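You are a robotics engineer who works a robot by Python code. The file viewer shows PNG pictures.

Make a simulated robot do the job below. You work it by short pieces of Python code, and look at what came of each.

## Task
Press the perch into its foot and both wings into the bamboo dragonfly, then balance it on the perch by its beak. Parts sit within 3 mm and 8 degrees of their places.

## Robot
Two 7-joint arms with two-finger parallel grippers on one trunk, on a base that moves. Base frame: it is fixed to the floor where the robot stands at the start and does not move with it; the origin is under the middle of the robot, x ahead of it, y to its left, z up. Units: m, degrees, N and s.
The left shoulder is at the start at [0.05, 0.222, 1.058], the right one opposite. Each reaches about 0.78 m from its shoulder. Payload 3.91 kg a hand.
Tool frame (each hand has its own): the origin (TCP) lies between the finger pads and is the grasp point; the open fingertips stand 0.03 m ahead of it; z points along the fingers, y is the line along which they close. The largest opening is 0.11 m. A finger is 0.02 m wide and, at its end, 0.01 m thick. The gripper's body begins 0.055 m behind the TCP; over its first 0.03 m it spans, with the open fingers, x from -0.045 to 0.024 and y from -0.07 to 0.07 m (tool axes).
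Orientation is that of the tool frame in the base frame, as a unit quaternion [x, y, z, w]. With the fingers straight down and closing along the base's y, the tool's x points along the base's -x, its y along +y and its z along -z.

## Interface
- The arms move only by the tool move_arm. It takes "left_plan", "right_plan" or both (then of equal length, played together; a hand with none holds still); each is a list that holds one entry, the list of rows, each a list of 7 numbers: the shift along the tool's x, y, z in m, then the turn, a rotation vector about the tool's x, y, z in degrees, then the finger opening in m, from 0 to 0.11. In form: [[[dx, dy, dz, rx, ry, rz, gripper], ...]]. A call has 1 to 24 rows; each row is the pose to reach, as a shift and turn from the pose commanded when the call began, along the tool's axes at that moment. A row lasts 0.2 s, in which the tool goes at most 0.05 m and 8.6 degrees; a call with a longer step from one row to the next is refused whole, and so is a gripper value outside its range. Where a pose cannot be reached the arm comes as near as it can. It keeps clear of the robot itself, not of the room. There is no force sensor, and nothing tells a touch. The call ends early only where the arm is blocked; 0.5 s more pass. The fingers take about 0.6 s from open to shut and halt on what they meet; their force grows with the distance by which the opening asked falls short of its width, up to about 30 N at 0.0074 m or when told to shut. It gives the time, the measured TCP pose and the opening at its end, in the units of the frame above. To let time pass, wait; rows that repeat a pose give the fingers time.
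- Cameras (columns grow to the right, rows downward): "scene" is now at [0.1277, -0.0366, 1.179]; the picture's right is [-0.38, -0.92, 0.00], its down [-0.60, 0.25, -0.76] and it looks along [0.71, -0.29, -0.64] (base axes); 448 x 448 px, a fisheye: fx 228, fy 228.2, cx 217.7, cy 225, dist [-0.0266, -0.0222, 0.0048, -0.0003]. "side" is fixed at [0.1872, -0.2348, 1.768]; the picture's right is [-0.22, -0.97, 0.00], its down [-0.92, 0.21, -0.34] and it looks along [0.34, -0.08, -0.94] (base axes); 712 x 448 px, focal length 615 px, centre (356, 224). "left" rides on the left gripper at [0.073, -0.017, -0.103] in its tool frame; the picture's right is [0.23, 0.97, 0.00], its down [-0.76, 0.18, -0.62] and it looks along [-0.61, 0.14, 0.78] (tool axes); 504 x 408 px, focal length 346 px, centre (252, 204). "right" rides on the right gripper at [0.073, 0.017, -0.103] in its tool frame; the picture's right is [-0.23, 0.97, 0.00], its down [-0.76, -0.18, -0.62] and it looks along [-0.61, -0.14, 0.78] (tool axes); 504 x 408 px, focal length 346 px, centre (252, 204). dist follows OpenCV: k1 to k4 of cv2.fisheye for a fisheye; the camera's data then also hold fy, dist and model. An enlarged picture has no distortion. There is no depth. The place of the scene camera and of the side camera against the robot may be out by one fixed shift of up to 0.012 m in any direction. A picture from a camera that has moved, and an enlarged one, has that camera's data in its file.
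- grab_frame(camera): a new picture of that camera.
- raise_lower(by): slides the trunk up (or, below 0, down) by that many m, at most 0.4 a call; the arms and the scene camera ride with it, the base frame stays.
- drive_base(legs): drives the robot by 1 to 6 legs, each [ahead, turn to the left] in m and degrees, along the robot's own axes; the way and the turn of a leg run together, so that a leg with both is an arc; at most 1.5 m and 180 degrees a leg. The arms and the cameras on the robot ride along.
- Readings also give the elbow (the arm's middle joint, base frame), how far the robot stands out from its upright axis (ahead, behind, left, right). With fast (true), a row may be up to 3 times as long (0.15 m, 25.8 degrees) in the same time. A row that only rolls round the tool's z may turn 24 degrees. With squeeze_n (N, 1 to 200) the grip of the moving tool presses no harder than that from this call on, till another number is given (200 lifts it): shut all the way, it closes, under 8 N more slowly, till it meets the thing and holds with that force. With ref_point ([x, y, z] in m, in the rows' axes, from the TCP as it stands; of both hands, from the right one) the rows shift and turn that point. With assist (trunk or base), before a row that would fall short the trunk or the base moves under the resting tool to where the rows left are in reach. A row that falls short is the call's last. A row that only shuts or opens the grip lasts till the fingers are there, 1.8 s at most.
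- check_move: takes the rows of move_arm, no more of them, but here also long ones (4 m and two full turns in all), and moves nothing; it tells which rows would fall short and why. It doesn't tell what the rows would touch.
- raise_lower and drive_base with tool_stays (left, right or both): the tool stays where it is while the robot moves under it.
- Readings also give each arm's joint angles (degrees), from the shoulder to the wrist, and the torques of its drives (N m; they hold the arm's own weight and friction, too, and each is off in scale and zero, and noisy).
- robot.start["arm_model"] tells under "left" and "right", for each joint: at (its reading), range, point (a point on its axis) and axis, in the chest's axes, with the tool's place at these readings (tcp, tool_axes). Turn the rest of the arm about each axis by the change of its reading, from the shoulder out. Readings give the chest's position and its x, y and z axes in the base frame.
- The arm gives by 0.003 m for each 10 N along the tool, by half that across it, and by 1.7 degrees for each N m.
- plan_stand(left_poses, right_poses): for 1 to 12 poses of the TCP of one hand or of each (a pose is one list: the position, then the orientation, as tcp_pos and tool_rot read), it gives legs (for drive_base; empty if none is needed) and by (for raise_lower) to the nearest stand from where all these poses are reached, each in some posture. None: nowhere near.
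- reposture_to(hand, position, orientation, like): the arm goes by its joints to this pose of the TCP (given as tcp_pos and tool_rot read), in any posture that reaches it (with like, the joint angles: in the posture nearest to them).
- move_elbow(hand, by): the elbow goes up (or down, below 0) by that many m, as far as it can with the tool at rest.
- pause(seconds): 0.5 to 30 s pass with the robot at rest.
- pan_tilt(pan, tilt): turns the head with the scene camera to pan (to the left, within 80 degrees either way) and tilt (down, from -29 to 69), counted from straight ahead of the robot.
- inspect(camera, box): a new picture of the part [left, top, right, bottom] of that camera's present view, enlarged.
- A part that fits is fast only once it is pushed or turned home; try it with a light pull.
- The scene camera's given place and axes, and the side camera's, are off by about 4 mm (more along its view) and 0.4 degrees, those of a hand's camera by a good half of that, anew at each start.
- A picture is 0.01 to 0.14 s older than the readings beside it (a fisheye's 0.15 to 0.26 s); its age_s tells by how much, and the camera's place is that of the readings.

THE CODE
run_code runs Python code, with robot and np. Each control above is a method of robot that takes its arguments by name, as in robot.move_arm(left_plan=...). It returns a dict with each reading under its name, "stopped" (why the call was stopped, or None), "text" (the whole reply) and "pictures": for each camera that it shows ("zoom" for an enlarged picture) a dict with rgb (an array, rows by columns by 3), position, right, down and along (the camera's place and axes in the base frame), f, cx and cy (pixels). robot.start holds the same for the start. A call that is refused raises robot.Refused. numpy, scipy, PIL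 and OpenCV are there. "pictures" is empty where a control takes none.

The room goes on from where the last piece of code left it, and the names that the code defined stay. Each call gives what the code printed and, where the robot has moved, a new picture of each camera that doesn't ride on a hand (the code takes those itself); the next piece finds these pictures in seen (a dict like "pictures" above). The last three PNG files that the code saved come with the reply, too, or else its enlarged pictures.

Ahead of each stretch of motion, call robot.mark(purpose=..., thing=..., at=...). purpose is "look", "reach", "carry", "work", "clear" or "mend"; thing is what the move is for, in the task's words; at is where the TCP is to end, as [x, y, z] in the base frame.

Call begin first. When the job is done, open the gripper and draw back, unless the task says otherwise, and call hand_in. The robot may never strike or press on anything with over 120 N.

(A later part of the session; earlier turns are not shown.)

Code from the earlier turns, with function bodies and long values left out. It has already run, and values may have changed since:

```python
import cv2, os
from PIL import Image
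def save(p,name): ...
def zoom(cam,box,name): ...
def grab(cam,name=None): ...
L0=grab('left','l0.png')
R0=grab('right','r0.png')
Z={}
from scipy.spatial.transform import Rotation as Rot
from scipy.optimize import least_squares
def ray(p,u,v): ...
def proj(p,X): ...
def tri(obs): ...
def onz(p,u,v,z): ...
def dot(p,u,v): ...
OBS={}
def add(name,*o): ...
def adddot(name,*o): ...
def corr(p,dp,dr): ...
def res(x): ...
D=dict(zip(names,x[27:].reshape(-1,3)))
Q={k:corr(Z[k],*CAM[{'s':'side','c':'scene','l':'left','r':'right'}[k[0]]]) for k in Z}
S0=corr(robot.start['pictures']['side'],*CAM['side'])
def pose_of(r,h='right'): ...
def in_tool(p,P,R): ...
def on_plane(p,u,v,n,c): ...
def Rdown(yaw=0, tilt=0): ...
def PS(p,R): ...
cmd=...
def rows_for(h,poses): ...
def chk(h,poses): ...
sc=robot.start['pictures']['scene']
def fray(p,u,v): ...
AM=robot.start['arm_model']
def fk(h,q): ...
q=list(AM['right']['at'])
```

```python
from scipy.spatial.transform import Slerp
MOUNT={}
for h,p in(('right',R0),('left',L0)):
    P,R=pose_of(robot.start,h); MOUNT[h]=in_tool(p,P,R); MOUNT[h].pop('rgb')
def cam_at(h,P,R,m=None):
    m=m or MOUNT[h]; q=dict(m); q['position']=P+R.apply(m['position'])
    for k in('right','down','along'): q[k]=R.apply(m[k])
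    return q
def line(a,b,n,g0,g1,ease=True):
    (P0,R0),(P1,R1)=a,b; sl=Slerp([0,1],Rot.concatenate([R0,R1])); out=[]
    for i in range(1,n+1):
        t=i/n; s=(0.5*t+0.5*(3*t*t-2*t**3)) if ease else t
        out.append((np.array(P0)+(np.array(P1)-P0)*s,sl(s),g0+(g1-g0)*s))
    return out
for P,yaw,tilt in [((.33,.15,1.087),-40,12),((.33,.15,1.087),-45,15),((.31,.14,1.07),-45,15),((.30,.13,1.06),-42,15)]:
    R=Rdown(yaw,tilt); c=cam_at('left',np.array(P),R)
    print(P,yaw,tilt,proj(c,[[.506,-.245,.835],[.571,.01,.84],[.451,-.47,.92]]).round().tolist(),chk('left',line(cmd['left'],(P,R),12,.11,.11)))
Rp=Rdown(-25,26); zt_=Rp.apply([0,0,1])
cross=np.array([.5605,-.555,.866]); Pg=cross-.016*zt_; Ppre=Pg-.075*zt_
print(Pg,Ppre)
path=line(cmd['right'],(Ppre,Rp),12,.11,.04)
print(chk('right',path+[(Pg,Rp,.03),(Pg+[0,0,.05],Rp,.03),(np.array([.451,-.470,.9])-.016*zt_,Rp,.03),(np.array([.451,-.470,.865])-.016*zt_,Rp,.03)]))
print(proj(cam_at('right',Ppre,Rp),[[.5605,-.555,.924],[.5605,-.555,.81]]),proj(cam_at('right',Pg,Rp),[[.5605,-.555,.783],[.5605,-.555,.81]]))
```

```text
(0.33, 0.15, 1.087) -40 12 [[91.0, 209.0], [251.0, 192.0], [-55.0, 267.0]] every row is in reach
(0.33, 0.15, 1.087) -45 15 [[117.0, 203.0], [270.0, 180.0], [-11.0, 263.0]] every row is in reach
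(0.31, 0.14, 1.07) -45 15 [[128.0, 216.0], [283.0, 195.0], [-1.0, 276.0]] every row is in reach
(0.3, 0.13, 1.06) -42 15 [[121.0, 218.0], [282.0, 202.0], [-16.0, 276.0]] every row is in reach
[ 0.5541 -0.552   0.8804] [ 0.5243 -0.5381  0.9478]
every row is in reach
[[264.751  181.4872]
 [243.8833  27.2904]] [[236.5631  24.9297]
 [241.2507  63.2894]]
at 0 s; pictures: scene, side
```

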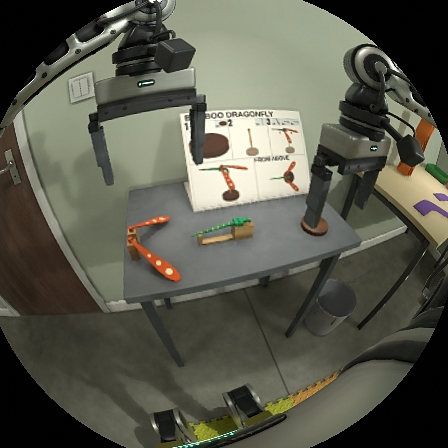

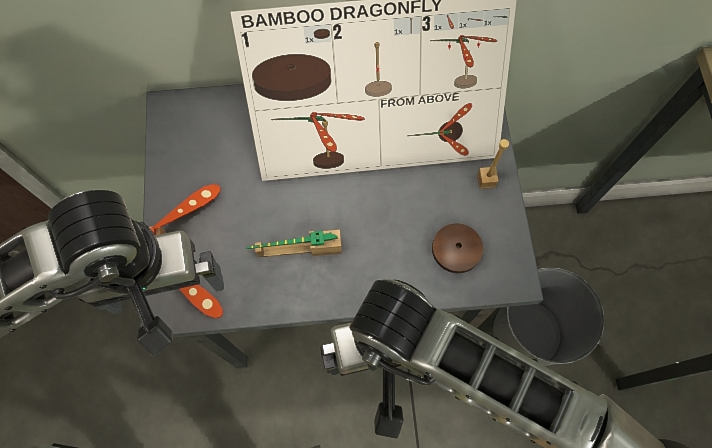

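```python
LOG=[]
def mv(right=None,left=None,**kw):
    a={}
    if right: a['right_plan']=[rows_for('right',right)]
    if left: a['left_plan']=[rows_for('left',left)]
    r=robot.move_arm(**a,**kw)
    for h,ps in(('right',right),('left',left)):
        if ps:
            cmd[h]=(np.array(ps[-1][0]),ps[-1][1])
            P,R=pose_of(r,h)
            print(h,'at',P,'err mm',((P-cmd[h][0])*1000).round(1),'deg',(R*cmd[h][1].inv()).as_rotvec(degrees=True).round(2),'w',r[h+'_gripper_width'],'q',r[h+'_joint angles'],'tau',r[h+'_joint torques'])
    print('stopped',r['stopped'],'t',r['t'],'chest',r['chest position'])
    LOG.append((dict(cmd),{k:v for k,v in r.items() if k!='pictures'}))
    global last; last=r
    return r
robot.mark(purpose='reach',thing='perch',at=[float(v) for v in Pg])
r=mv(right=line(cmd['right'],(Ppre,Rp),12,.11,.04),left=line(cmd['left'],((.31,.14,1.07),Rdown(-45,15)),12,.11,.11))
print(r['text'])
V={}
V['r1']=grab('right','r1.png'); V['l1']=grab('left','l1.png')
```

```text
right at [ 0.5263 -0.5376  0.9488] err mm [2.  0.5 1. ] deg [-0.15  0.12  0.08] w 0.0397 q [-41.9, 119.0, 28.0, 73.8, -76.5, 56.8, -152.1] tau [10.5, 7.34, 5.92, -2.2, -0.26, -0.33, 0.01]
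left at [0.3095 0.1379 1.069 ] err mm [-0.5 -2.1 -1. ] deg [-0.06 -0.15 -0.05] w 0.11 q [109.4, 49.4, -65.9, 126.4, -64.8, 100.0, -141.2] tau [8.83, -0.76, 4.11, -2.95, -0.3, -0.05, -0.03]
stopped None t 2.9 chest [0.0004, -0.0007, 1.0582]
t: 2.9
left_tcp_pos: [0.3095, 0.1379, 1.069]
left_tool_rot: [0.38, 0.916, -0.05, 0.122]
left_gripper_width: 0.11
left_joint angles: [109.4, 49.4, -65.9, 126.4, -64.8, 100.0, -141.2]
left_joint torques: [8.83, -0.76, 4.11, -2.95, -0.3, -0.05, -0.03]
left_elbow: [0.2425, 0.4373, 1.1362]
right_tcp_pos: [0.5263, -0.5376, 0.9488]
right_tool_rot: [0.21, 0.952, -0.05, 0.219]
right_gripper_width: 0.0397
right_joint angles: [-41.9, 119.0, 28.0, 73.8, -76.5, 56.8, -152.1]
right_joint torques: [10.5, 7.34, 5.92, -2.2, -0.26, -0.33, 0.01]
right_elbow: [0.1664, -0.4768, 1.161]
left joints allow a turn about the tool's z of: [30.0, -340.0]
right joints allow a turn about the tool's z of: [350.0, -20.0]
trunk travel left (down, up): [-0.3, 0.182]
robot x, y, heading: [0.0028, 0.0023, 0.1]
stands out: [0.557, 0.293, 0.504, 0.588]
chest position: [0.0004, -0.0007, 1.0582]
chest axes: [[1.0, 0.0, 0.0], [0.0, 1.0, 0.0], [0.0, 0.0, 1.0]]
head pan, tilt: [-22.6, 40.1]
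at 3 s; pictures: scene, side, r1.png, l1.png
```

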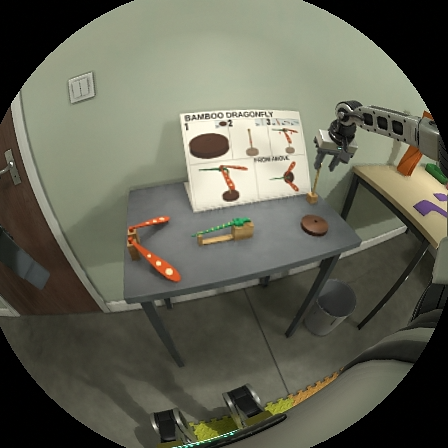

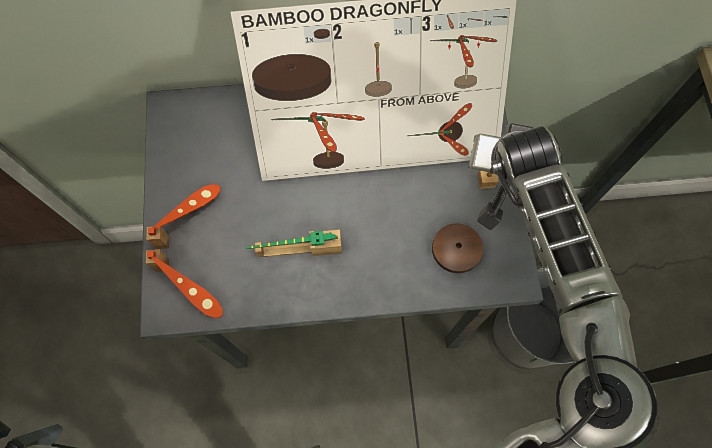

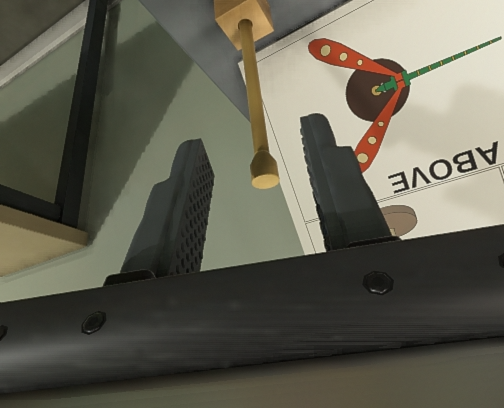

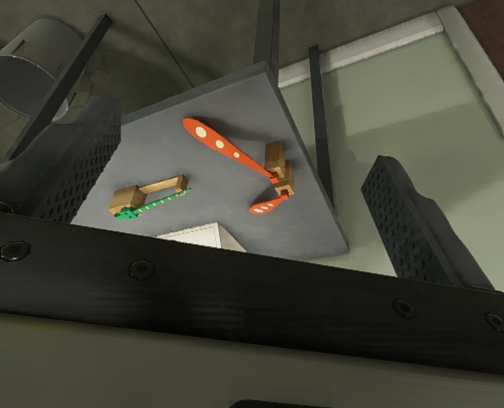

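```python
Z['r1_cap']=zoom('right',[180,100,330,221],'z1.png')
Z['r1_hold']=zoom('right',[203,0,287,68],'z2.png')
Z['c_perch']=zoom('scene',[275,160,355,240],'z3.png')
print({k:v for k,v in Z['r1_cap'].items() if k!='rgb'})
print({k:v for k,v in Z['c_perch'].items() if k!='rgb'})
P,R=pose_of(last); t=in_tool(V['r1'],P,R); print(t['position'],t['along'],t['right'])
P,R=pose_of(last,'left'); t=in_tool(V['l1'],P,R); print(t['position'],t['along'],t['right'],MOUNT['left'])
```

```text
{'position': array([ 0.4321, -0.4767,  1.0097]), 'right': array([0.5957, 0.7974, 0.0969]), 'down': array([ 0.2999, -0.3326,  0.8941]), 'along': array([ 0.7451, -0.5035, -0.4373]), 'f': 1163.2, 'cx': 241.9, 'cy': 350.2, 'age_s': 0.052}
{'position': array([ 0.1278, -0.0365,  1.18  ]), 'right': array([-0.3847, -0.9231,  0.    ]), 'down': array([-0.5952,  0.248 , -0.7644]), 'along': array([ 0.7055, -0.294 , -0.6448]), 'f': 954.4, 'cx': -246.3, 'cy': 351.4, 'age_s': 0.245}
[ 0.0732  0.0153 -0.1034] [-0.6068 -0.1412  0.7822] [-0.2274  0.9738 -0.0006]
[ 0.0734 -0.0164 -0.1018] [-0.6059  0.142   0.7829] [ 0.228   0.9737 -0.0003] {'position': array([ 0.0725, -0.0172, -0.1002]), 'right': array([0.2247, 0.9745, 0.0007]), 'down': array([-0.7611,  0.1759, -0.6242]), 'along': array([-0.6084,  0.1397,  0.7812]), 'f': 346.2, 'cx': 252.0, 'cy': 204.0, 'age_s': 0.049}
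at 3 s; pictures: z1.png, z2.png, z3.png
```

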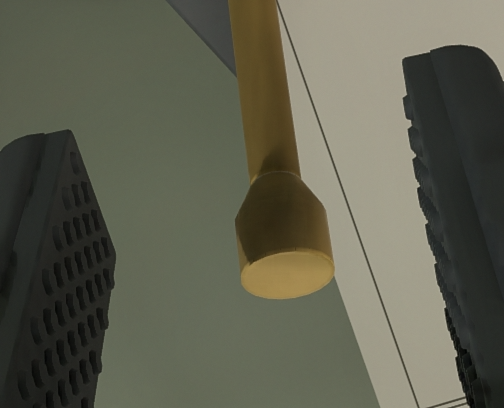

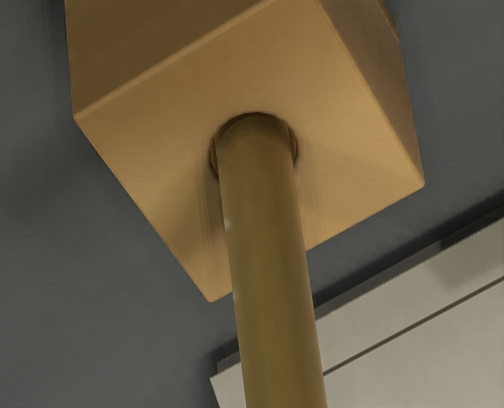

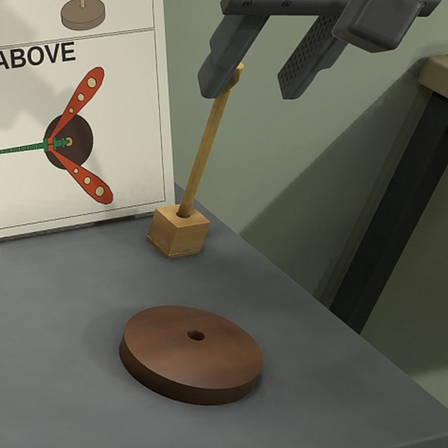

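```python
Z['s_roots']=zoom('side',[110,208,229,283],'z1.png')
Z['l1_roots']=zoom('left',[232,143,316,211],'z2.png')
Z['l1_body']=zoom('left',[108,165,192,233],'z3.png')
```

```text
at 3 s; pictures: z1.png, z2.png, z3.png
```

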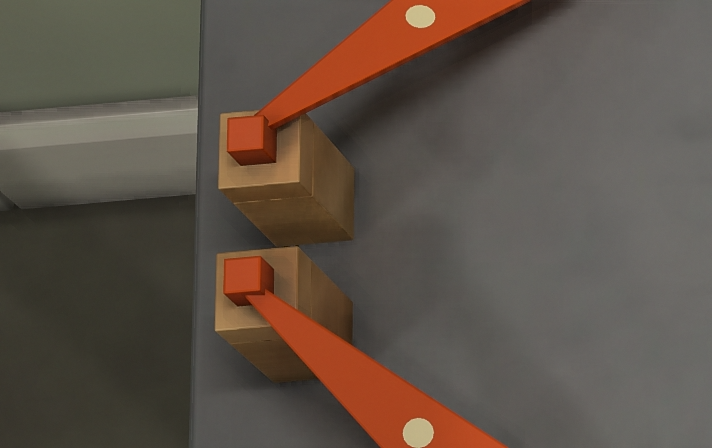

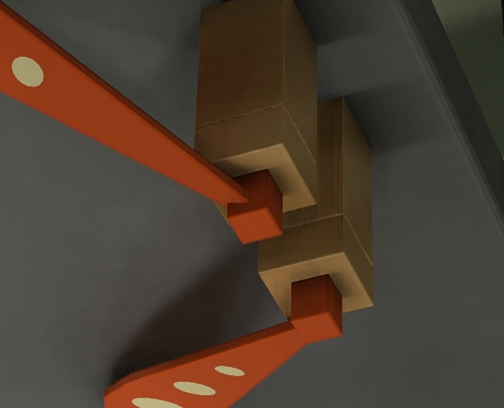

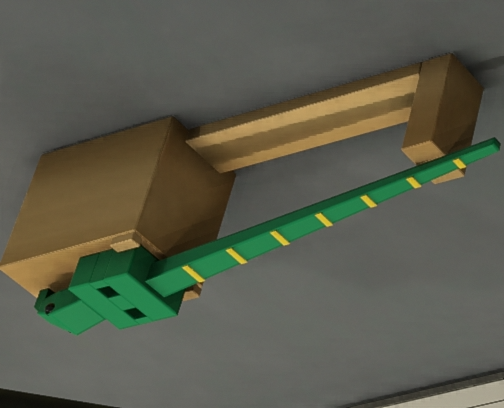

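```python
STOP={}   # stop name -> (hand, P, R)
NOM={'right':dict(position=np.array([.073,.017,-.103]),right=np.array([-.2274,.9738,0]),along=np.array([-.6077,-.1415,.7815])),
     'left':dict(position=np.array([.073,-.017,-.103]),right=np.array([.2274,.9738,0]),along=np.array([-.6077,.1415,.7815]))}
for m in NOM.values():
    m['along']/=np.linalg.norm(m['along']); m['right']-=m['along']*(m['right']@m['along']); m['right']/=np.linalg.norm(m['right']); m['down']=np.cross(m['along'],m['right'])
def axes(p): return Rot.from_matrix(np.array([p['right'],p['down'],p['along']]).T)
def reg_stop(name,h,r,pic):
    P,R=pose_of(r,h); Rc=axes(pic)*axes(NOM[h]).inv(); Rm=Rot.concatenate([R,Rc]).mean()
    Pc=pic['position']-Rm.apply(NOM[h]['position'])
    STOP[name]=(h,(P+Pc)/2,Rm); print(name,'pose',(P+Pc)/2,'diff',((P-Pc)*1000).round(1))
reg_stop('r','right',robot.start,R0); reg_stop('l','left',robot.start,L0)
reg_stop('r1','right',last,V['r1']); reg_stop('l1','left',last,V['l1'])
FIX={'s':Z['s_body'],'c':Z['c_body']}
add('cap',('r1_cap',287,274),('s_per',416,92))
add('H_nrt',('r1_hold',73,119),('c_perch',210,221)); add('H_frt',('r1_hold',210,302)); OBS.pop('H_frt')
add('H_flt',('r1_hold',425,185),('s_per',269,240),('c_perch',156,208))
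add('H_nlt',('c_perch',176,227)); add('H_nlb',('c_perch',169,258)); add('H_nrb',('c_perch',202,252))
add('H_hole',('r1_hold',253,153),('s_per',324.5,279),('c_perch',184,213))
add('hole',('c_perch',196,335))
for n,u,v in [('F_c',227,118),('F_d',263,116),('F_a',264,151),('F_b',227,153),('F_ab',276,162),('F_bb',241,165),('N_c',224,259),('N_d',260,256),('N_a',261,291),('N_b',224,294),('N_bb',238,305),('PF_c',220,114),('PF_b',219,188),('PF_a',300,183),('PN_c',216,254),('PN_d',297,247),('PN_b',215,330)]: add(n,('s_roots',u,v))
for n,u,v in [('N_a',227,219),('N_b',267,208),('N_c',282,233),('N_d',242,244),('N_bb',269,168),('F_a',291,318),('F_b',329,308),('F_c',343,333),('F_d',305,343),('F_ab',292,283),('F_bb',329,273),('PN_b',282,143),('PN_c',316,203),('PF_a',259,271),('PF_b',344,252),('PF_c',374,305)]: add(n,('l1_roots',u,v))
for n,u,v in [('PN_b',367,92),('PN_d',227,147),('PN_c',323,178),('PF_a',193,215),('PF_b',286,243),('PF_c',247,322)]: add(n,('l_root2',u,v))
for n,u,v in [('PN_b',161,262),('PN_c',163,213),('PN_d',238,201),('PF_b',167,174),('PF_a',241,163),('PF_c',169,131)]: add(n,('c_root',u,v))
adddot('N1',('l1_roots',28,71),('s_roots',418,433)); adddot('F1',('l1_roots',229,371)); adddot('F2',('l1_roots',194,388))
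for n,u,v in [('T_fn',69,287),('T_rn',126,271),('T_rf',178,314),('T_ff',120,329),('C_fnb',41,155),('C_rnb',174,116),('tail',499,149)]: add(n,('l1_body',u,v))
# fingertip pad corners: (picture, u, v, sign x, sign y, opening)
FT=[('r_f1',266,60,1,-1,.11),('r_f1',342,206,-1,-1,.11),('r_f2',91,73,1,1,.11),('r_f2',86,257,-1,1,.11),('r1_cap',71,129,1,-1,.04),('r1_cap',116,257,-1,-1,.04),('r1_cap',403,59,1,1,.04)]
SAMEZ=[('C_rnb','C_fnb'),('H_nlb','C_fnb'),('H_nrb','C_fnb'),('T_rf','T_ff'),('T_rn','T_ff'),('T_fn','T_ff'),('PF_a','PF_b'),('PN_b','PF_b'),('C_fft','C_fnt')]
def build(x,stops):
    G={'s':(x[0:3]+x[24:27],x[3:6]),'c':(x[6:9]+x[24:27],x[9:12])}
    Mt={'left':corr(NOM['left'],x[12:15],x[15:18]),'right':corr(NOM['right'],x[18:21],x[21:24])}
    E={k:corr(FIX[k],*G[k]) for k in G}; SP={}
    for i,s in enumerate(stops):
        h,P,R=STOP[s]; d=x[30+6*i:36+6*i]; SP[s]=(P+d[:3],Rot.from_rotvec(d[3:])*R); E[s]=cam_at(h,*SP[s],Mt[h])
    return E,Mt,SP
def withext(p,e):
    q=dict(p); q.update({k:e[k] for k in('position','right','down','along')}); return q
def BA(show=True):
    global E,Mt,SP,D,Q,FG,xs
    stops=list(STOP); names=[n for n in OBS if len(OBS[n])>1]; n0=30+6*len(stops)
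    X0=np.array([tri([(Z[k],u,v) for k,u,v in OBS[n]])[0] for n in names])
    byk={}
    for i,n in enumerate(names):
        for k,u,v in OBS[n]: byk.setdefault(k,[]).append((i,u,v))
    byk={k:np.array(v) for k,v in byk.items()}; ix={n:i for i,n in enumerate(names)}
    def res(x):
        E,Mt,SP=build(x,stops); X=x[n0:].reshape(-1,3); r=[]
        for k,a in byk.items():
            p=withext(Z[k],E[k.split('_')[0]]); r.append(((proj(p,X[a[:,0].astype(int)])-a[:,1:])/1.2).ravel())
        for k,u,v,sx,sy,w in FT:
            r.append((proj(withext(Z[k],Mt['right']),[sx*(.01+x[27]),sy*(w/2+x[28]),.03+x[29]])-[u,v])/2)
        r.append(x[27:30]/[.0005,.001,.0005])
        for i in range(4):
            s=1 if i<2 else .6; r.append(x[6*i:6*i+3]/(.003*s)); r.append(x[6*i+3:6*i+6]/np.radians(.3*s))
        r.append(x[24:27]/.005)
        for i in range(len(stops)): r.append(x[30+6*i:33+6*i]/.0006); r.append(x[33+6*i:36+6*i]/np.radians(.1))
        r.append([(X[ix[a],2]-X[ix[b],2])/.0003 for a,b in SAMEZ])
        return np.concatenate(r)
    sol=least_squares(res,np.r_[np.zeros(n0),X0.ravel()],loss='huber',f_scale=2,x_scale=1e-3)
    xs=sol.x; E,Mt,SP=build(xs,stops); D=dict(zip(names,xs[n0:].reshape(-1,3))); FG=xs[27:30]
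    Q={k:withext(Z[k],E[k.split('_')[0]]) for k in Z if k.split('_')[0] in E}
    print('cost',sol.cost,len(sol.fun)); print('cams mm',(xs[:24].reshape(4,6)[:,:3]*1000).round(1).tolist(),'deg',np.degrees(xs[:24].reshape(4,6)[:,3:]).round(2).tolist(),'shift',xs[24:27]*1000,'finger',FG*1000)
    for i,s in enumerate(stops): print(s,SP[s][0],(xs[30+6*i:33+6*i]*1000).round(1),np.degrees(xs[33+6*i:36+6*i]).round(2))
    for n in names:
        e=[(k,(proj(Q[k],D[n])-[u,v]).round(1).tolist()) for k,u,v in OBS[n] if np.abs(proj(Q[k],D[n])-[u,v]).max()>2.5]
        if show or e: print(n,D[n],e)
    for k,u,v,sx,sy,w in FT: print(k,(proj(withext(Z[k],Mt['right']),[sx*(.01+FG[0]),sy*(w/2+FG[1]),.03+FG[2]])-[u,v]).round(1),end='; ')
BA()
```

```text
r pose [ 0.2799 -0.2896  1.0298] diff [-0.7  0.9  0.4]
l pose [ 0.3991 -0.0559  1.086 ] diff [-0.6  0.3  2.8]
r1 pose [ 0.5258 -0.5383  0.9489] diff [ 1.1  1.3 -0.2]
l1 pose [0.3097 0.1382 1.0683] diff [-0.3 -0.5  1.3]
cost 112.5383002697237 397
cams mm [[-0.8, -0.7, 0.1], [-0.8, 1.8, 0.5], [0.1, 0.5, -1.0], [-1.1, -1.4, 3.2]] deg [[-0.12, 0.06, 0.12], [0.1, -0.62, 0.01], [0.09, 0.2, -0.04], [0.08, -0.03, -0.11]] shift [-4.578   3.0936  1.7978] finger [-0.1426  0.7425 -0.2507]
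r [ 0.2804 -0.2898  1.0298] [ 0.6 -0.2  0. ] [-0.   -0.04 -0.03]
l [ 0.3991 -0.0556  1.0858] [ 0.   0.2 -0.2] [-0.03  0.07 -0.04]
r1 [ 0.5254 -0.5383  0.9487] [-0.3 -0.1 -0.2] [0.02 0.02 0.  ]
l1 [0.3095 0.1381 1.0686] [-0.2 -0.   0.3] [-0.01  0.    0.05]
F3 [ 0.6395 -0.0754  0.7954] []
F2 [ 0.6229 -0.0529  0.8075] []
F1 [ 0.6081 -0.0328  0.8182] []
N3 [ 0.4486 -0.05    0.7941] []
N2 [ 0.4705 -0.0325  0.8061] []
N1 [ 0.4895 -0.0172  0.818 ] []
Ftip [ 0.6519 -0.0988  0.784 ] []
Ntip [ 0.426  -0.0645  0.7807] []
T_rf [ 0.5185 -0.2358  0.8331] []
T_ff [ 0.5159 -0.2565  0.833 ] []
T_fn [ 0.4951 -0.254   0.8327] [('r_body', [5.9, 1.5])]
T_rn [ 0.4976 -0.2331  0.833 ] [('c_head', [4.9, 2.8])]
T_fnb [ 0.4951 -0.2537  0.8226] []
C_fft [ 0.5159 -0.2836  0.8217] []
C_fnt [ 0.4881 -0.2797  0.8217] []
C_fnb [ 0.4879 -0.2795  0.781 ] []
C_rnb [ 0.4944 -0.2309  0.7809] []
hole [ 0.4523 -0.471   0.8014] []
H_nlt [ 0.5504 -0.5402  0.8074] []
H_nrt [ 0.5462 -0.5672  0.8087] []
H_nlb [ 0.5498 -0.5402  0.781 ] []
H_nrb [ 0.5461 -0.5683  0.781 ] []
N_a [0.5296 0.0121 0.8436] [('s_roots', [1.3, -3.2])]
N_b [0.5301 0.0219 0.844 ] [('c_root', [-0.2, 4.0])]
N_c [0.5392 0.0211 0.8443] []
N_d [0.5384 0.0115 0.8441] []
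F_a [0.5687 0.007  0.8429] [('s_roots', [1.5, -3.0])]
F_b [0.5694 0.017  0.843 ] [('c_root', [1.1, 4.6])]
F_c [0.5789 0.016  0.8436] []
F_d [0.5777 0.0063 0.8436] []
F_ab [0.5684 0.0077 0.8321] []
F_bb [0.5696 0.017  0.8319] []
tail [ 0.5228 -0.1277  0.8118] []
cap [ 0.5616 -0.5554  0.9233] []
H_flt [ 0.5769 -0.5435  0.8087] []
H_hole [ 0.5608 -0.555   0.8099] []
N_bb [0.5308 0.0221 0.8314] []
PF_c [0.5859 0.021  0.8315] []
PF_b [0.5646 0.0235 0.8311] []
PF_a [0.5616 0.0022 0.8311] []
PN_c [0.5462 0.0261 0.8316] []
PN_d [0.5442 0.0051 0.8303] []
PN_b [0.525  0.0287 0.8312] []
r_f1 [-0.4 -0.1]; r_f1 [1.7 0.5]; r_f2 [-0.9  0.5]; r_f2 [ 0.7 -1.9]; r1_cap [-1.   0.2]; r1_cap [0.3 1. ]; r1_cap [-0.1 -0.4];
at 3 s; pictures: none, as the robot has not moved
```

```python
off=np.array([.001,-.0002,.0007])
cross=np.array([.5612,-.5552,.866]); Pg=cross-.016*zt_-off
robot.mark(purpose='reach',thing='perch',at=[float(v) for v in Pg])
path=line(cmd['right'],(Pg,Rp),5,.04,.024)+[(Pg,Rp,0.0)]
r=mv(right=path)
V['r2']=grab('right','r2.png'); reg_stop('r2','right',r,V['r2'])
Z['r2_hold']=zoom('right',[190,10,310,107],'z1.png')
Z['c_perch2']=zoom('scene',[290,155,350,215],'z2.png')
```

```text
right at [ 0.5541 -0.5526  0.8795] err mm [ 0.3 -0.6 -0.2] deg [-0.09 -0.14  0.09] w 0.0074 q [-58.9, 123.5, 31.4, 63.1, -69.9, 46.6, -156.9] tau [11.95, 5.22, 4.82, -2.87, -0.2, -0.28, 0.03]
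stopped None t 4.8 chest [0.0004, -0.0007, 1.0582]
r2 pose [ 0.5545 -0.5523  0.8802] diff [-0.7 -0.6 -1.3]
at 5 s; pictures: scene, side, r2.png, z1.png, z2.png
```

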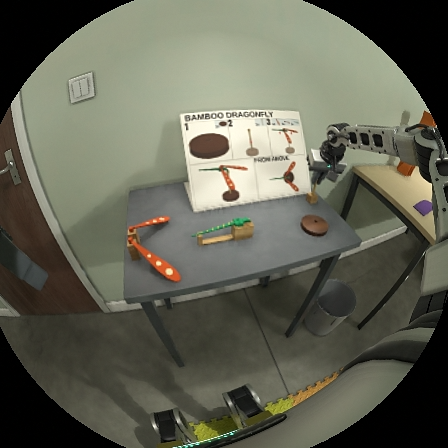

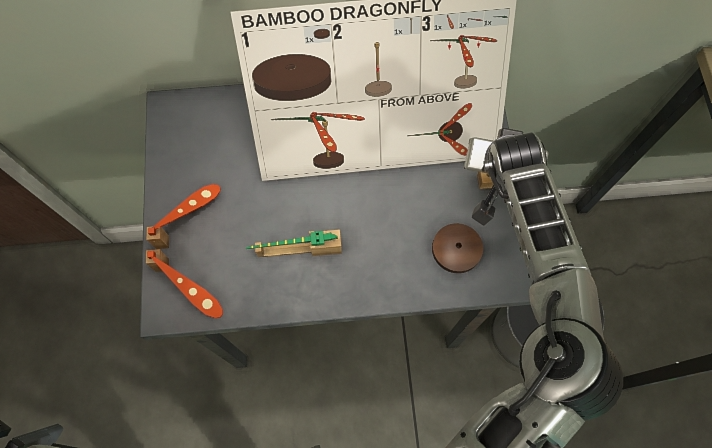

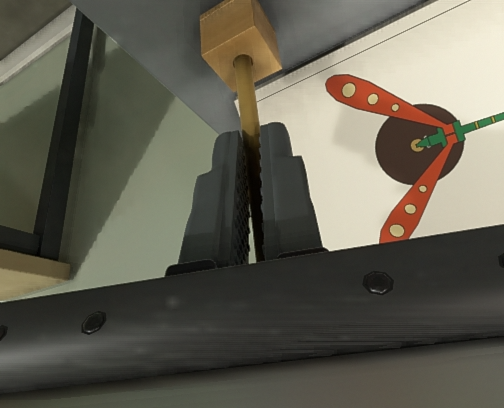

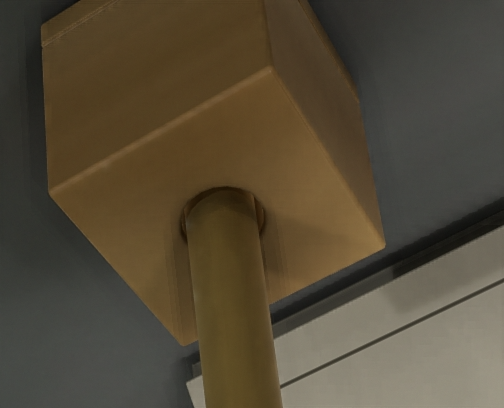

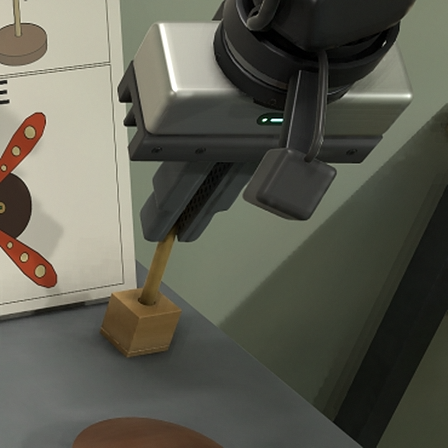

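```python
add('H_nrt',('r2_hold',49,192)); add('H_nlt',('r2_hold',271,66)); add('H_flt',('r2_hold',386,245)); add('H_hole',('r2_hold',223,222))
dl=np.array([.4523-.5612,-.471+.5552,0])
Pf=Pg+dl+[0,0,.028]
path=[(Pg+[0,0,z],Rp,0.) for z in(.008,.022,.036)]
for s,z in[(.05,.045),(.22,.048),(.47,.047),(.72,.043),(.91,.037),(1,.031),(1,.028)]: path.append((Pg+dl*s+[0,0,z],Rp,0.))
print(chk('right',path))
robot.mark(purpose='carry',thing='perch',at=[float(v) for v in Pg+dl])
r=mv(right=path)
V['r3']=grab('right'); reg_stop('r3','right',r,V['r3'])
Z['r3_hole']=zoom('right',[195,0,279,68],'z1.png')
Z['c_foot']=zoom('scene',[296,198,334,236],'z2.png')
Z['c_foot2']=zoom('scene',[280,160,350,240],'z3.png')
```

```text
every row is in reach
right at [ 0.4452 -0.4681  0.9079] err mm [ 0.3 -0.3  0.2] deg [-0.2  -0.12  0.07] w 0.0074 q [-21.3, 103.0, 16.2, 106.5, -100.2, 63.7, -129.0] tau [6.57, 9.7, 6.76, -1.45, -0.24, -0.21, -0.06]
stopped None t 7.2 chest [0.0007, -0.0007, 1.058]
r3 pose [ 0.4451 -0.4679  0.9081] diff [ 0.1 -0.3 -0.5]
at 7 s; pictures: scene, side, z1.png, z2.png, z3.png
```

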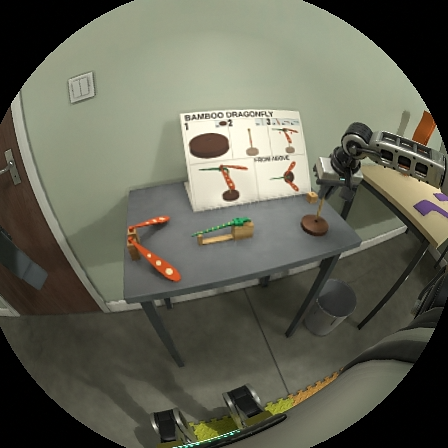

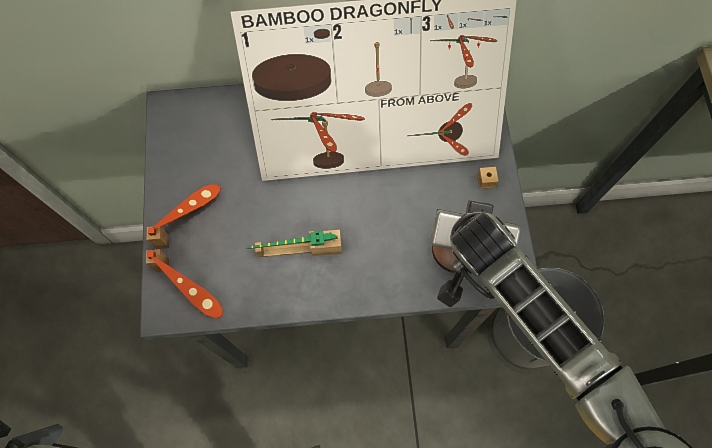

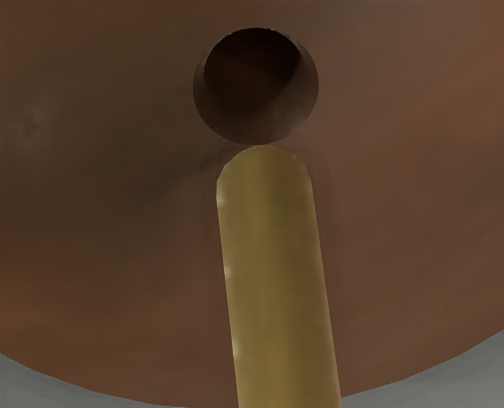

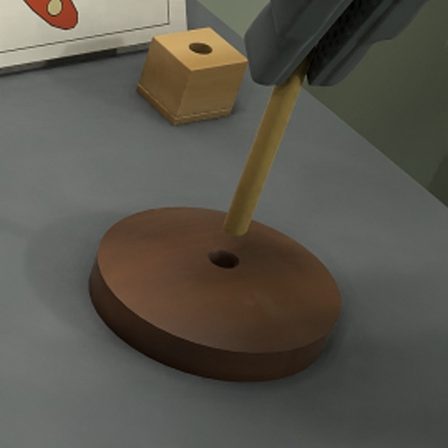

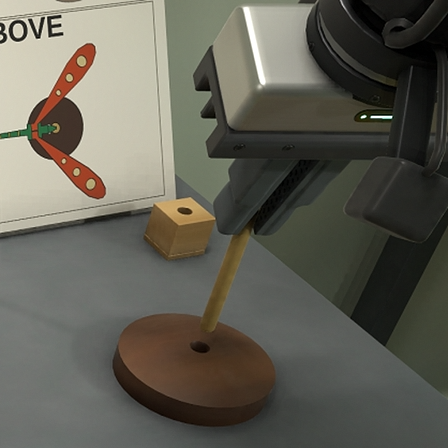

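```python
add('hole',('r3_hole',256,86),('c_foot',223,259.5)); add('H_hole',('c_foot',200,48.5))
BA(False)
print(D['hole'],D['H_hole'])
e,rr=tri([(Q['r3_hole'],265,188),(Q['c_foot'],235,229)]); print('end',e,rr,(e-D['hole'])*1000)
# plane of the stem in each view
def plane(p,a,b):
    o,d1=ray(p,*a); _,d2=ray(p,*b); n=np.cross(d1,d2); n/=np.linalg.norm(n); return n,n@o
n1,c1=plane(Q['r3_hole'],(265,190),(290,405)); n2,c2=plane(Q['c_foot'],(235.5,228),(287,90))
ax=np.cross(n1,n2); ax/=np.linalg.norm(ax)*np.sign(ax[2]); print('axis',ax,'hole off planes mm',(n1@D['hole']-c1)*1000,n1,(n2@D['hole']-c2)*1000,n2)
P,R=SP['r3']; print('expected stem',SP['r3'][0]-SP['r2'][0]+[.5612,-.5552,.784])
print('hole dia',126/Q['r3_hole']['f']*((D['hole']-Q['r3_hole']['position'])@Q['r3_hole']['along']),'stem',94/Q['r3_hole']['f']*((e-Q['r3_hole']['position'])@Q['r3_hole']['along']))
```

```text
cost 114.23003384333457 423
cams mm [[-0.7, -0.8, 0.2], [-0.9, 1.9, 0.4], [0.1, 0.5, -1.0], [-1.1, -1.4, 3.1]] deg [[-0.12, 0.08, 0.13], [0.1, -0.62, 0.0], [0.09, 0.21, -0.05], [0.08, -0.01, -0.11]] shift [-4.5267  3.0593  1.8735] finger [-0.1416  0.7539 -0.2669]
r [ 0.2805 -0.2899  1.0298] [ 0.6 -0.2  0. ] [-0.   -0.04 -0.03]
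l [ 0.3991 -0.0556  1.0858] [ 0.   0.2 -0.2] [-0.03  0.07 -0.04]
r1 [ 0.5254 -0.5383  0.9488] [-0.4 -0.1 -0.2] [ 0.02  0.02 -0.01]
l1 [0.3095 0.1381 1.0686] [-0.2 -0.   0.3] [-0.01  0.    0.05]
r2 [ 0.5546 -0.5524  0.8803] [ 0.1 -0.1  0.1] [-0.01 -0.    0.01]
r3 [ 0.445  -0.4678  0.908 ] [-0.1  0.2 -0.1] [0.01 0.01 0.  ]
T_fn [ 0.4952 -0.2541  0.8326] [('r_body', [5.9, 1.5])]
T_rn [ 0.4976 -0.2332  0.8329] [('c_head', [4.9, 2.8])]
N_a [0.5296 0.0121 0.8435] [('s_roots', [1.3, -3.2])]
N_b [0.5301 0.0219 0.8439] [('c_root', [-0.2, 4.0])]
F_a [0.5687 0.007  0.8429] [('s_roots', [1.5, -3.0])]
F_b [0.5694 0.017  0.8429] [('c_root', [1.1, 4.6])]
r_f1 [-0.4 -0.1]; r_f1 [1.7 0.5]; r_f2 [-0.9  0.5]; r_f2 [ 0.7 -1.9]; r1_cap [-1.   0.2]; r1_cap [0.3 1. ]; r1_cap [-0.  -0.4]; [ 0.4523 -0.4711  0.8014] [ 0.5613 -0.5553  0.8091]
end [ 0.4513 -0.4705  0.8161] [0.3, 0.3] [-0.9956  0.5848 14.615 ]
axis [-0.0028  0.0015  1.    ] hole off planes mm -0.2642907257666971 [-0.5396 -0.8419 -0.0003] -0.21474723603817636 [-0.8004 -0.5995 -0.0013]
expected stem [ 0.4516 -0.4706  0.8117]
hole dia 0.010754046215405273 stem 0.007688936012515454
at 7 s; pictures: none, as the robot has not moved
```

```python
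Ph=Pf+[.0007,-.0004,0]
robot.mark(purpose='work',thing='perch',at=[float(v) for v in Ph-[0,0,.034]])
path=[(Ph-[0,0,z],Rp,0.) for z in(.004,.009,.014,.019,.024,.028,.031,.033)]
r=mv(right=path)
Z['r4_hole']=zoom('right',[180,0,320,113],'z1.png'); reg_stop('r4','right',r,Z['r4_hole'])
Z['c_foot3']=zoom('scene',[296,198,334,236],'z2.png')
```

```text
right at [ 0.4468 -0.4668  0.8813] err mm [1.2 1.4 6.6] deg [-0.36 -0.2   0.15] w 0.0074 q [-26.0, 103.8, 15.3, 106.3, -102.7, 58.6, -126.6] tau [2.03, 6.41, 2.66, -0.02, 0.12, -0.42, 0.01]
stopped None t 9.0 chest [-0.001, 0.0002, 1.0585]
r4 pose [ 0.4464 -0.4674  0.8815] diff [ 0.9  1.2 -0.4]
at 9 s; pictures: scene, side, z1.png, z2.png
```

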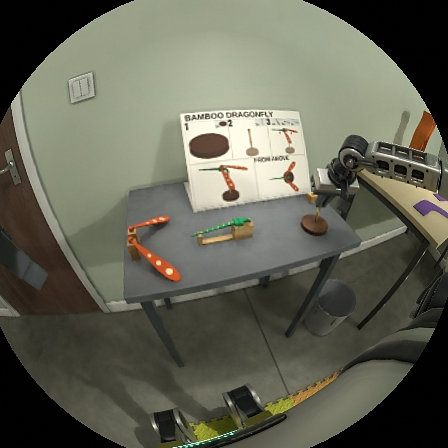

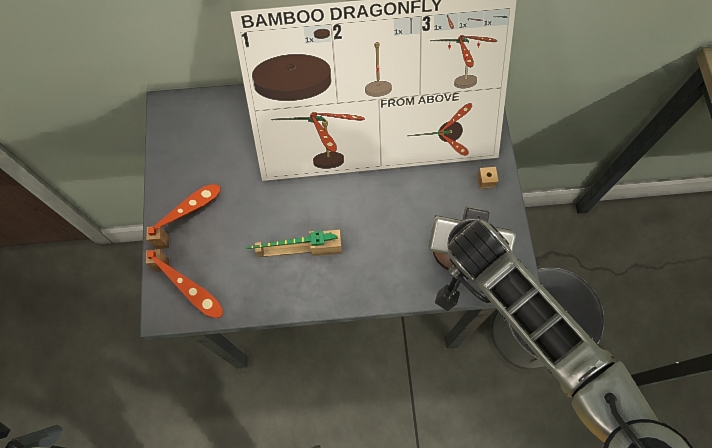

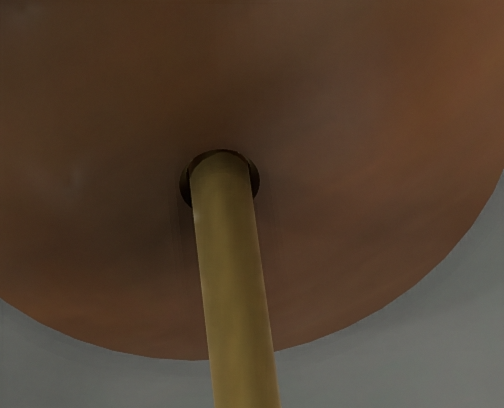

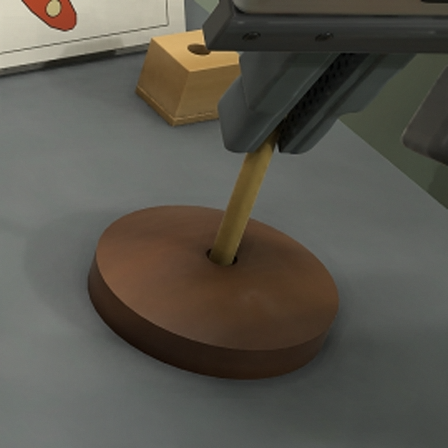

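```python
r=mv(right=[(Ph-[0,0,z],Rp,0.) for z in(.035,.0365)])
Z['r5_hole']=zoom('right',[180,0,320,113],'z1.png'); reg_stop('r5','right',r,Z['r5_hole'])
Z['c_foot4']=zoom('scene',[296,198,334,236],'z2.png')
```

```text
right at [ 0.4466 -0.4667  0.8813] err mm [ 1.   1.5 10.1] deg [-0.41 -0.42  0.17] w 0.0074 q [-25.9, 103.6, 15.2, 106.3, -102.9, 58.5, -126.6] tau [-0.41, 6.08, 1.24, 0.02, 0.54, -0.25, 0.03]
stopped None t 9.5 chest [-0.0013, 0.0005, 1.0584]
r5 pose [ 0.4465 -0.4668  0.8814] diff [ 0.2  0.3 -0.3]
at 10 s; pictures: scene, side, z1.png, z2.png
```

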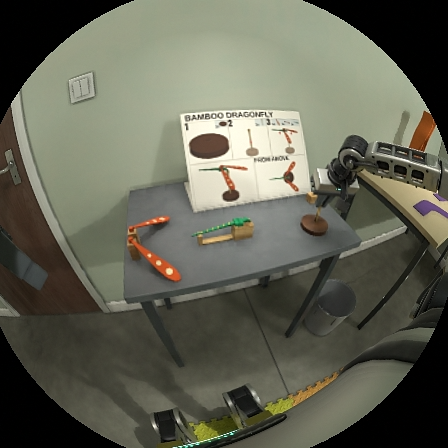

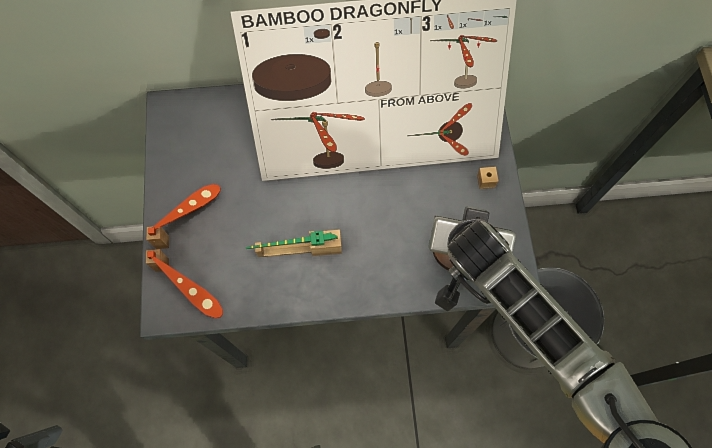

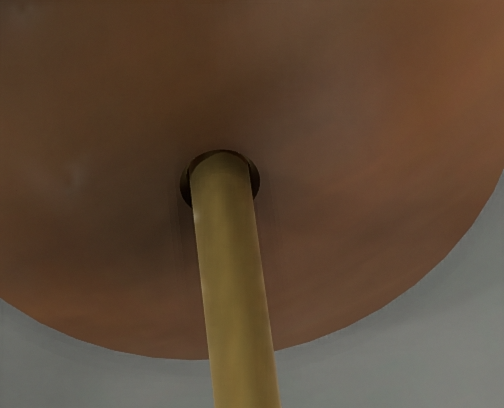

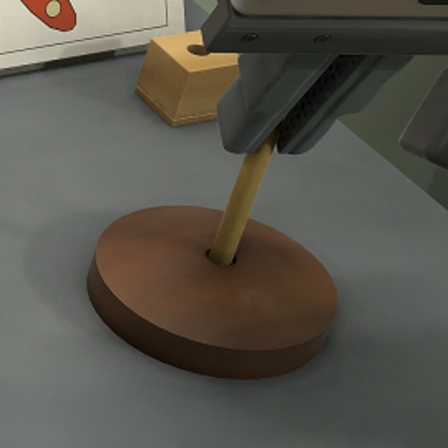

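```python
robot.mark(purpose='work',thing='perch',at=[float(v) for v in Ph-[0,0,.020]])
r=mv(right=[(Ph-[0,0,z],Rp,0.) for z in(.030,.024,.020)])
Z['r6_hole']=zoom('right',[180,0,320,113],'z1.png'); reg_stop('r6','right',r,Z['r6_hole'])
Z['c_foot5']=zoom('scene',[296,198,334,236],'z2.png')
```

```text
right at [ 0.4461 -0.4682  0.8864] err mm [ 0.5  0.  -1.3] deg [-0.06  0.1   0.21] w 0.0074 q [-24.4, 103.6, 15.1, 106.4, -101.7, 59.9, -127.3] tau [7.4, 9.0, 7.03, -1.19, -0.32, -0.14, -0.03]
stopped None t 10.4 chest [-0.0006, -0.0008, 1.0575]
r6 pose [ 0.4461 -0.4682  0.8866] diff [ 0.1  0.1 -0.3]
at 10 s; pictures: scene, side, z1.png, z2.png
```

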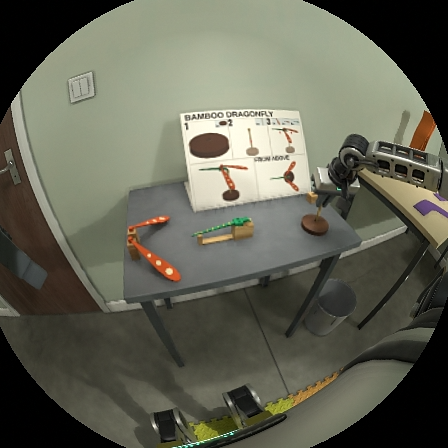

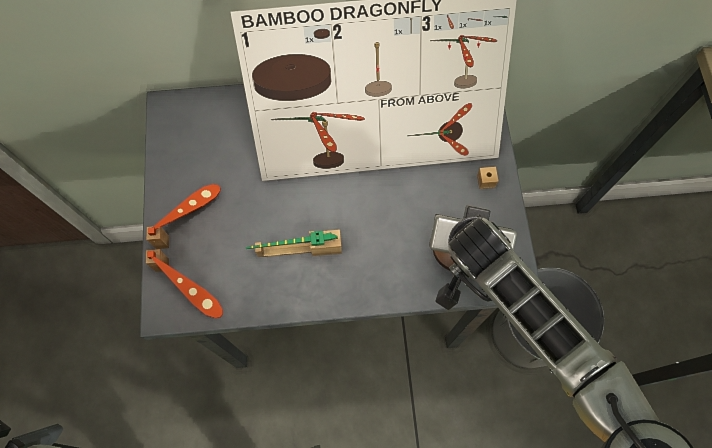

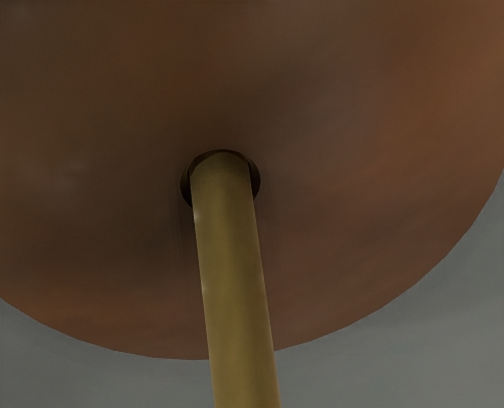

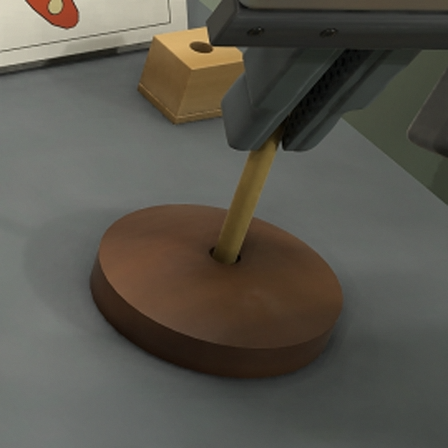

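```python
import time
time.sleep(.6)
Z['c_foot6']=zoom('scene',[296,198,334,236],'z2.png')
Z['r6_hole2']=zoom('right',[180,0,320,113],'z1.png')
for k in['c_foot','c_foot4','c_foot5','c_foot6','r6_hole','r6_hole2']: print(k,{a:b for a,b in Z[k].items() if a!='rgb'})
Image.fromarray(np.hstack([Z['c_foot']['rgb'],Z['c_foot4']['rgb'],Z['c_foot6']['rgb']]).astype(np.uint8)).save('z3.png')
```

```text
c_foot {'position': array([ 0.1277, -0.0366,  1.179 ]), 'right': array([-0.3846, -0.9231,  0.    ]), 'down': array([-0.5952,  0.248 , -0.7644]), 'along': array([ 0.7056, -0.294 , -0.6448]), 'f': 1671.2, 'cx': -551.7, 'cy': 289.0, 'age_s': 0.241}
c_foot4 {'position': array([ 0.1261, -0.0354,  1.1794]), 'right': array([-0.3847, -0.923 ,  0.0005]), 'down': array([-0.5938,  0.247 , -0.7658]), 'along': array([ 0.7067, -0.2949, -0.6431]), 'f': 1671.2, 'cx': -551.7, 'cy': 289.0, 'age_s': 0.234}
c_foot5 {'position': array([ 0.1278, -0.0365,  1.1788]), 'right': array([-0.3845, -0.9231,  0.    ]), 'down': array([-0.5952,  0.2479, -0.7644]), 'along': array([ 0.7056, -0.2939, -0.6448]), 'f': 1671.2, 'cx': -551.7, 'cy': 289.0, 'age_s': 0.232}
c_foot6 {'position': array([ 0.1278, -0.0365,  1.1788]), 'right': array([-0.3845, -0.9231,  0.    ]), 'down': array([-0.5952,  0.2479, -0.7644]), 'along': array([ 0.7056, -0.2939, -0.6448]), 'f': 1671.2, 'cx': -551.7, 'cy': 289.0, 'age_s': 0.232}
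r6_hole {'position': array([ 0.3528, -0.4062,  0.9474]), 'right': array([0.5955, 0.7975, 0.097 ]), 'down': array([ 0.2993, -0.3323,  0.8944]), 'along': array([ 0.7455, -0.5036, -0.4366]), 'f': 1246.3, 'cx': 259.2, 'cy': 734.4, 'age_s': 0.039}
r6_hole2 {'position': array([ 0.3528, -0.4062,  0.9474]), 'right': array([0.5955, 0.7975, 0.097 ]), 'down': array([ 0.2993, -0.3323,  0.8944]), 'along': array([ 0.7455, -0.5036, -0.4366]), 'f': 1246.3, 'cx': 259.2, 'cy': 734.4, 'age_s': 0.039}
at 10 s; pictures: z2.png, z1.png, z3.png
```

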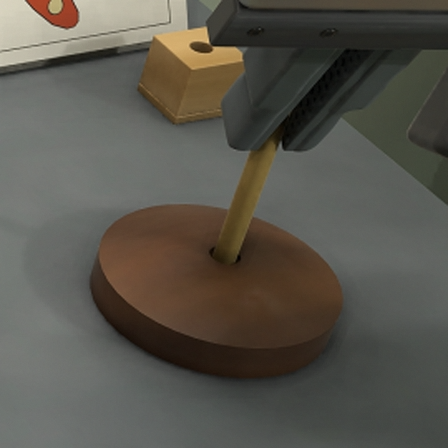

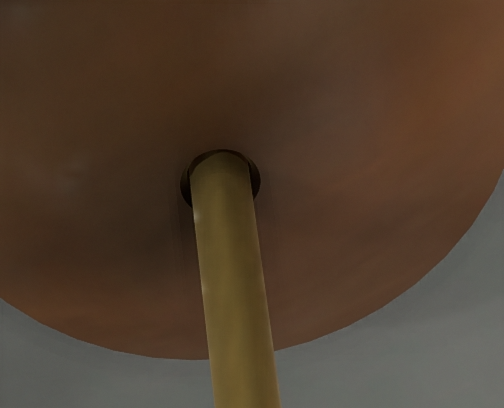

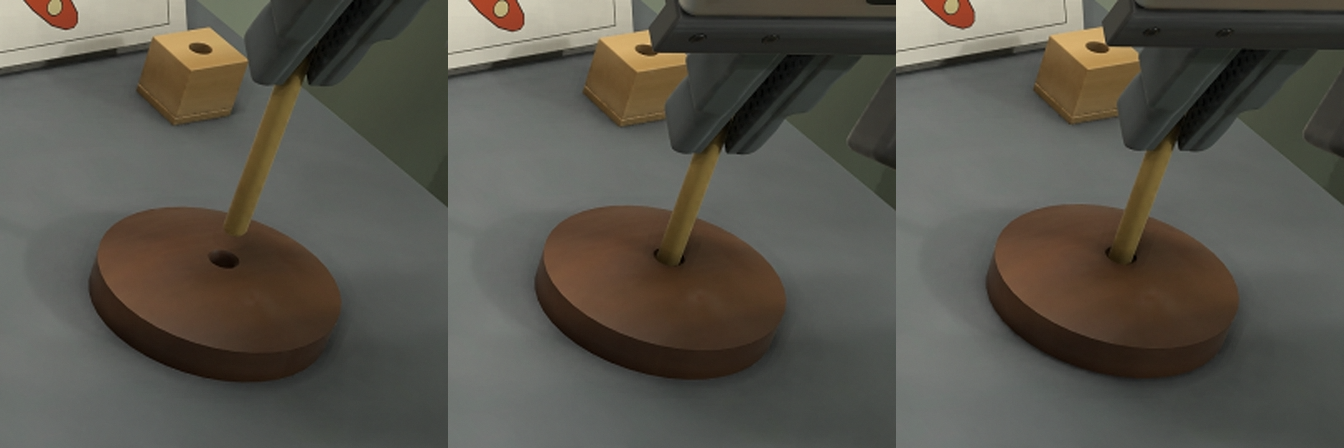

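```python
r=robot.pause(seconds=.5); print(r['right_tcp_pos'],r['right_joint torques'])
Z['c_foot6']=zoom('scene',[296,198,334,236],'z2.png')
Z['r6_hole2']=zoom('right',[180,0,320,113],'z1.png')
Image.fromarray(np.hstack([Z['c_foot']['rgb'],Z['c_foot4']['rgb'],Z['c_foot6']['rgb']]).astype(np.uint8)).save('z2.png')
```

```text
[0.4462, -0.4682, 0.8865] [7.39, 8.76, 7.09, -1.06, -0.36, -0.16, -0.04]
at 11 s; pictures: scene, side, z1.png, z2.png
```

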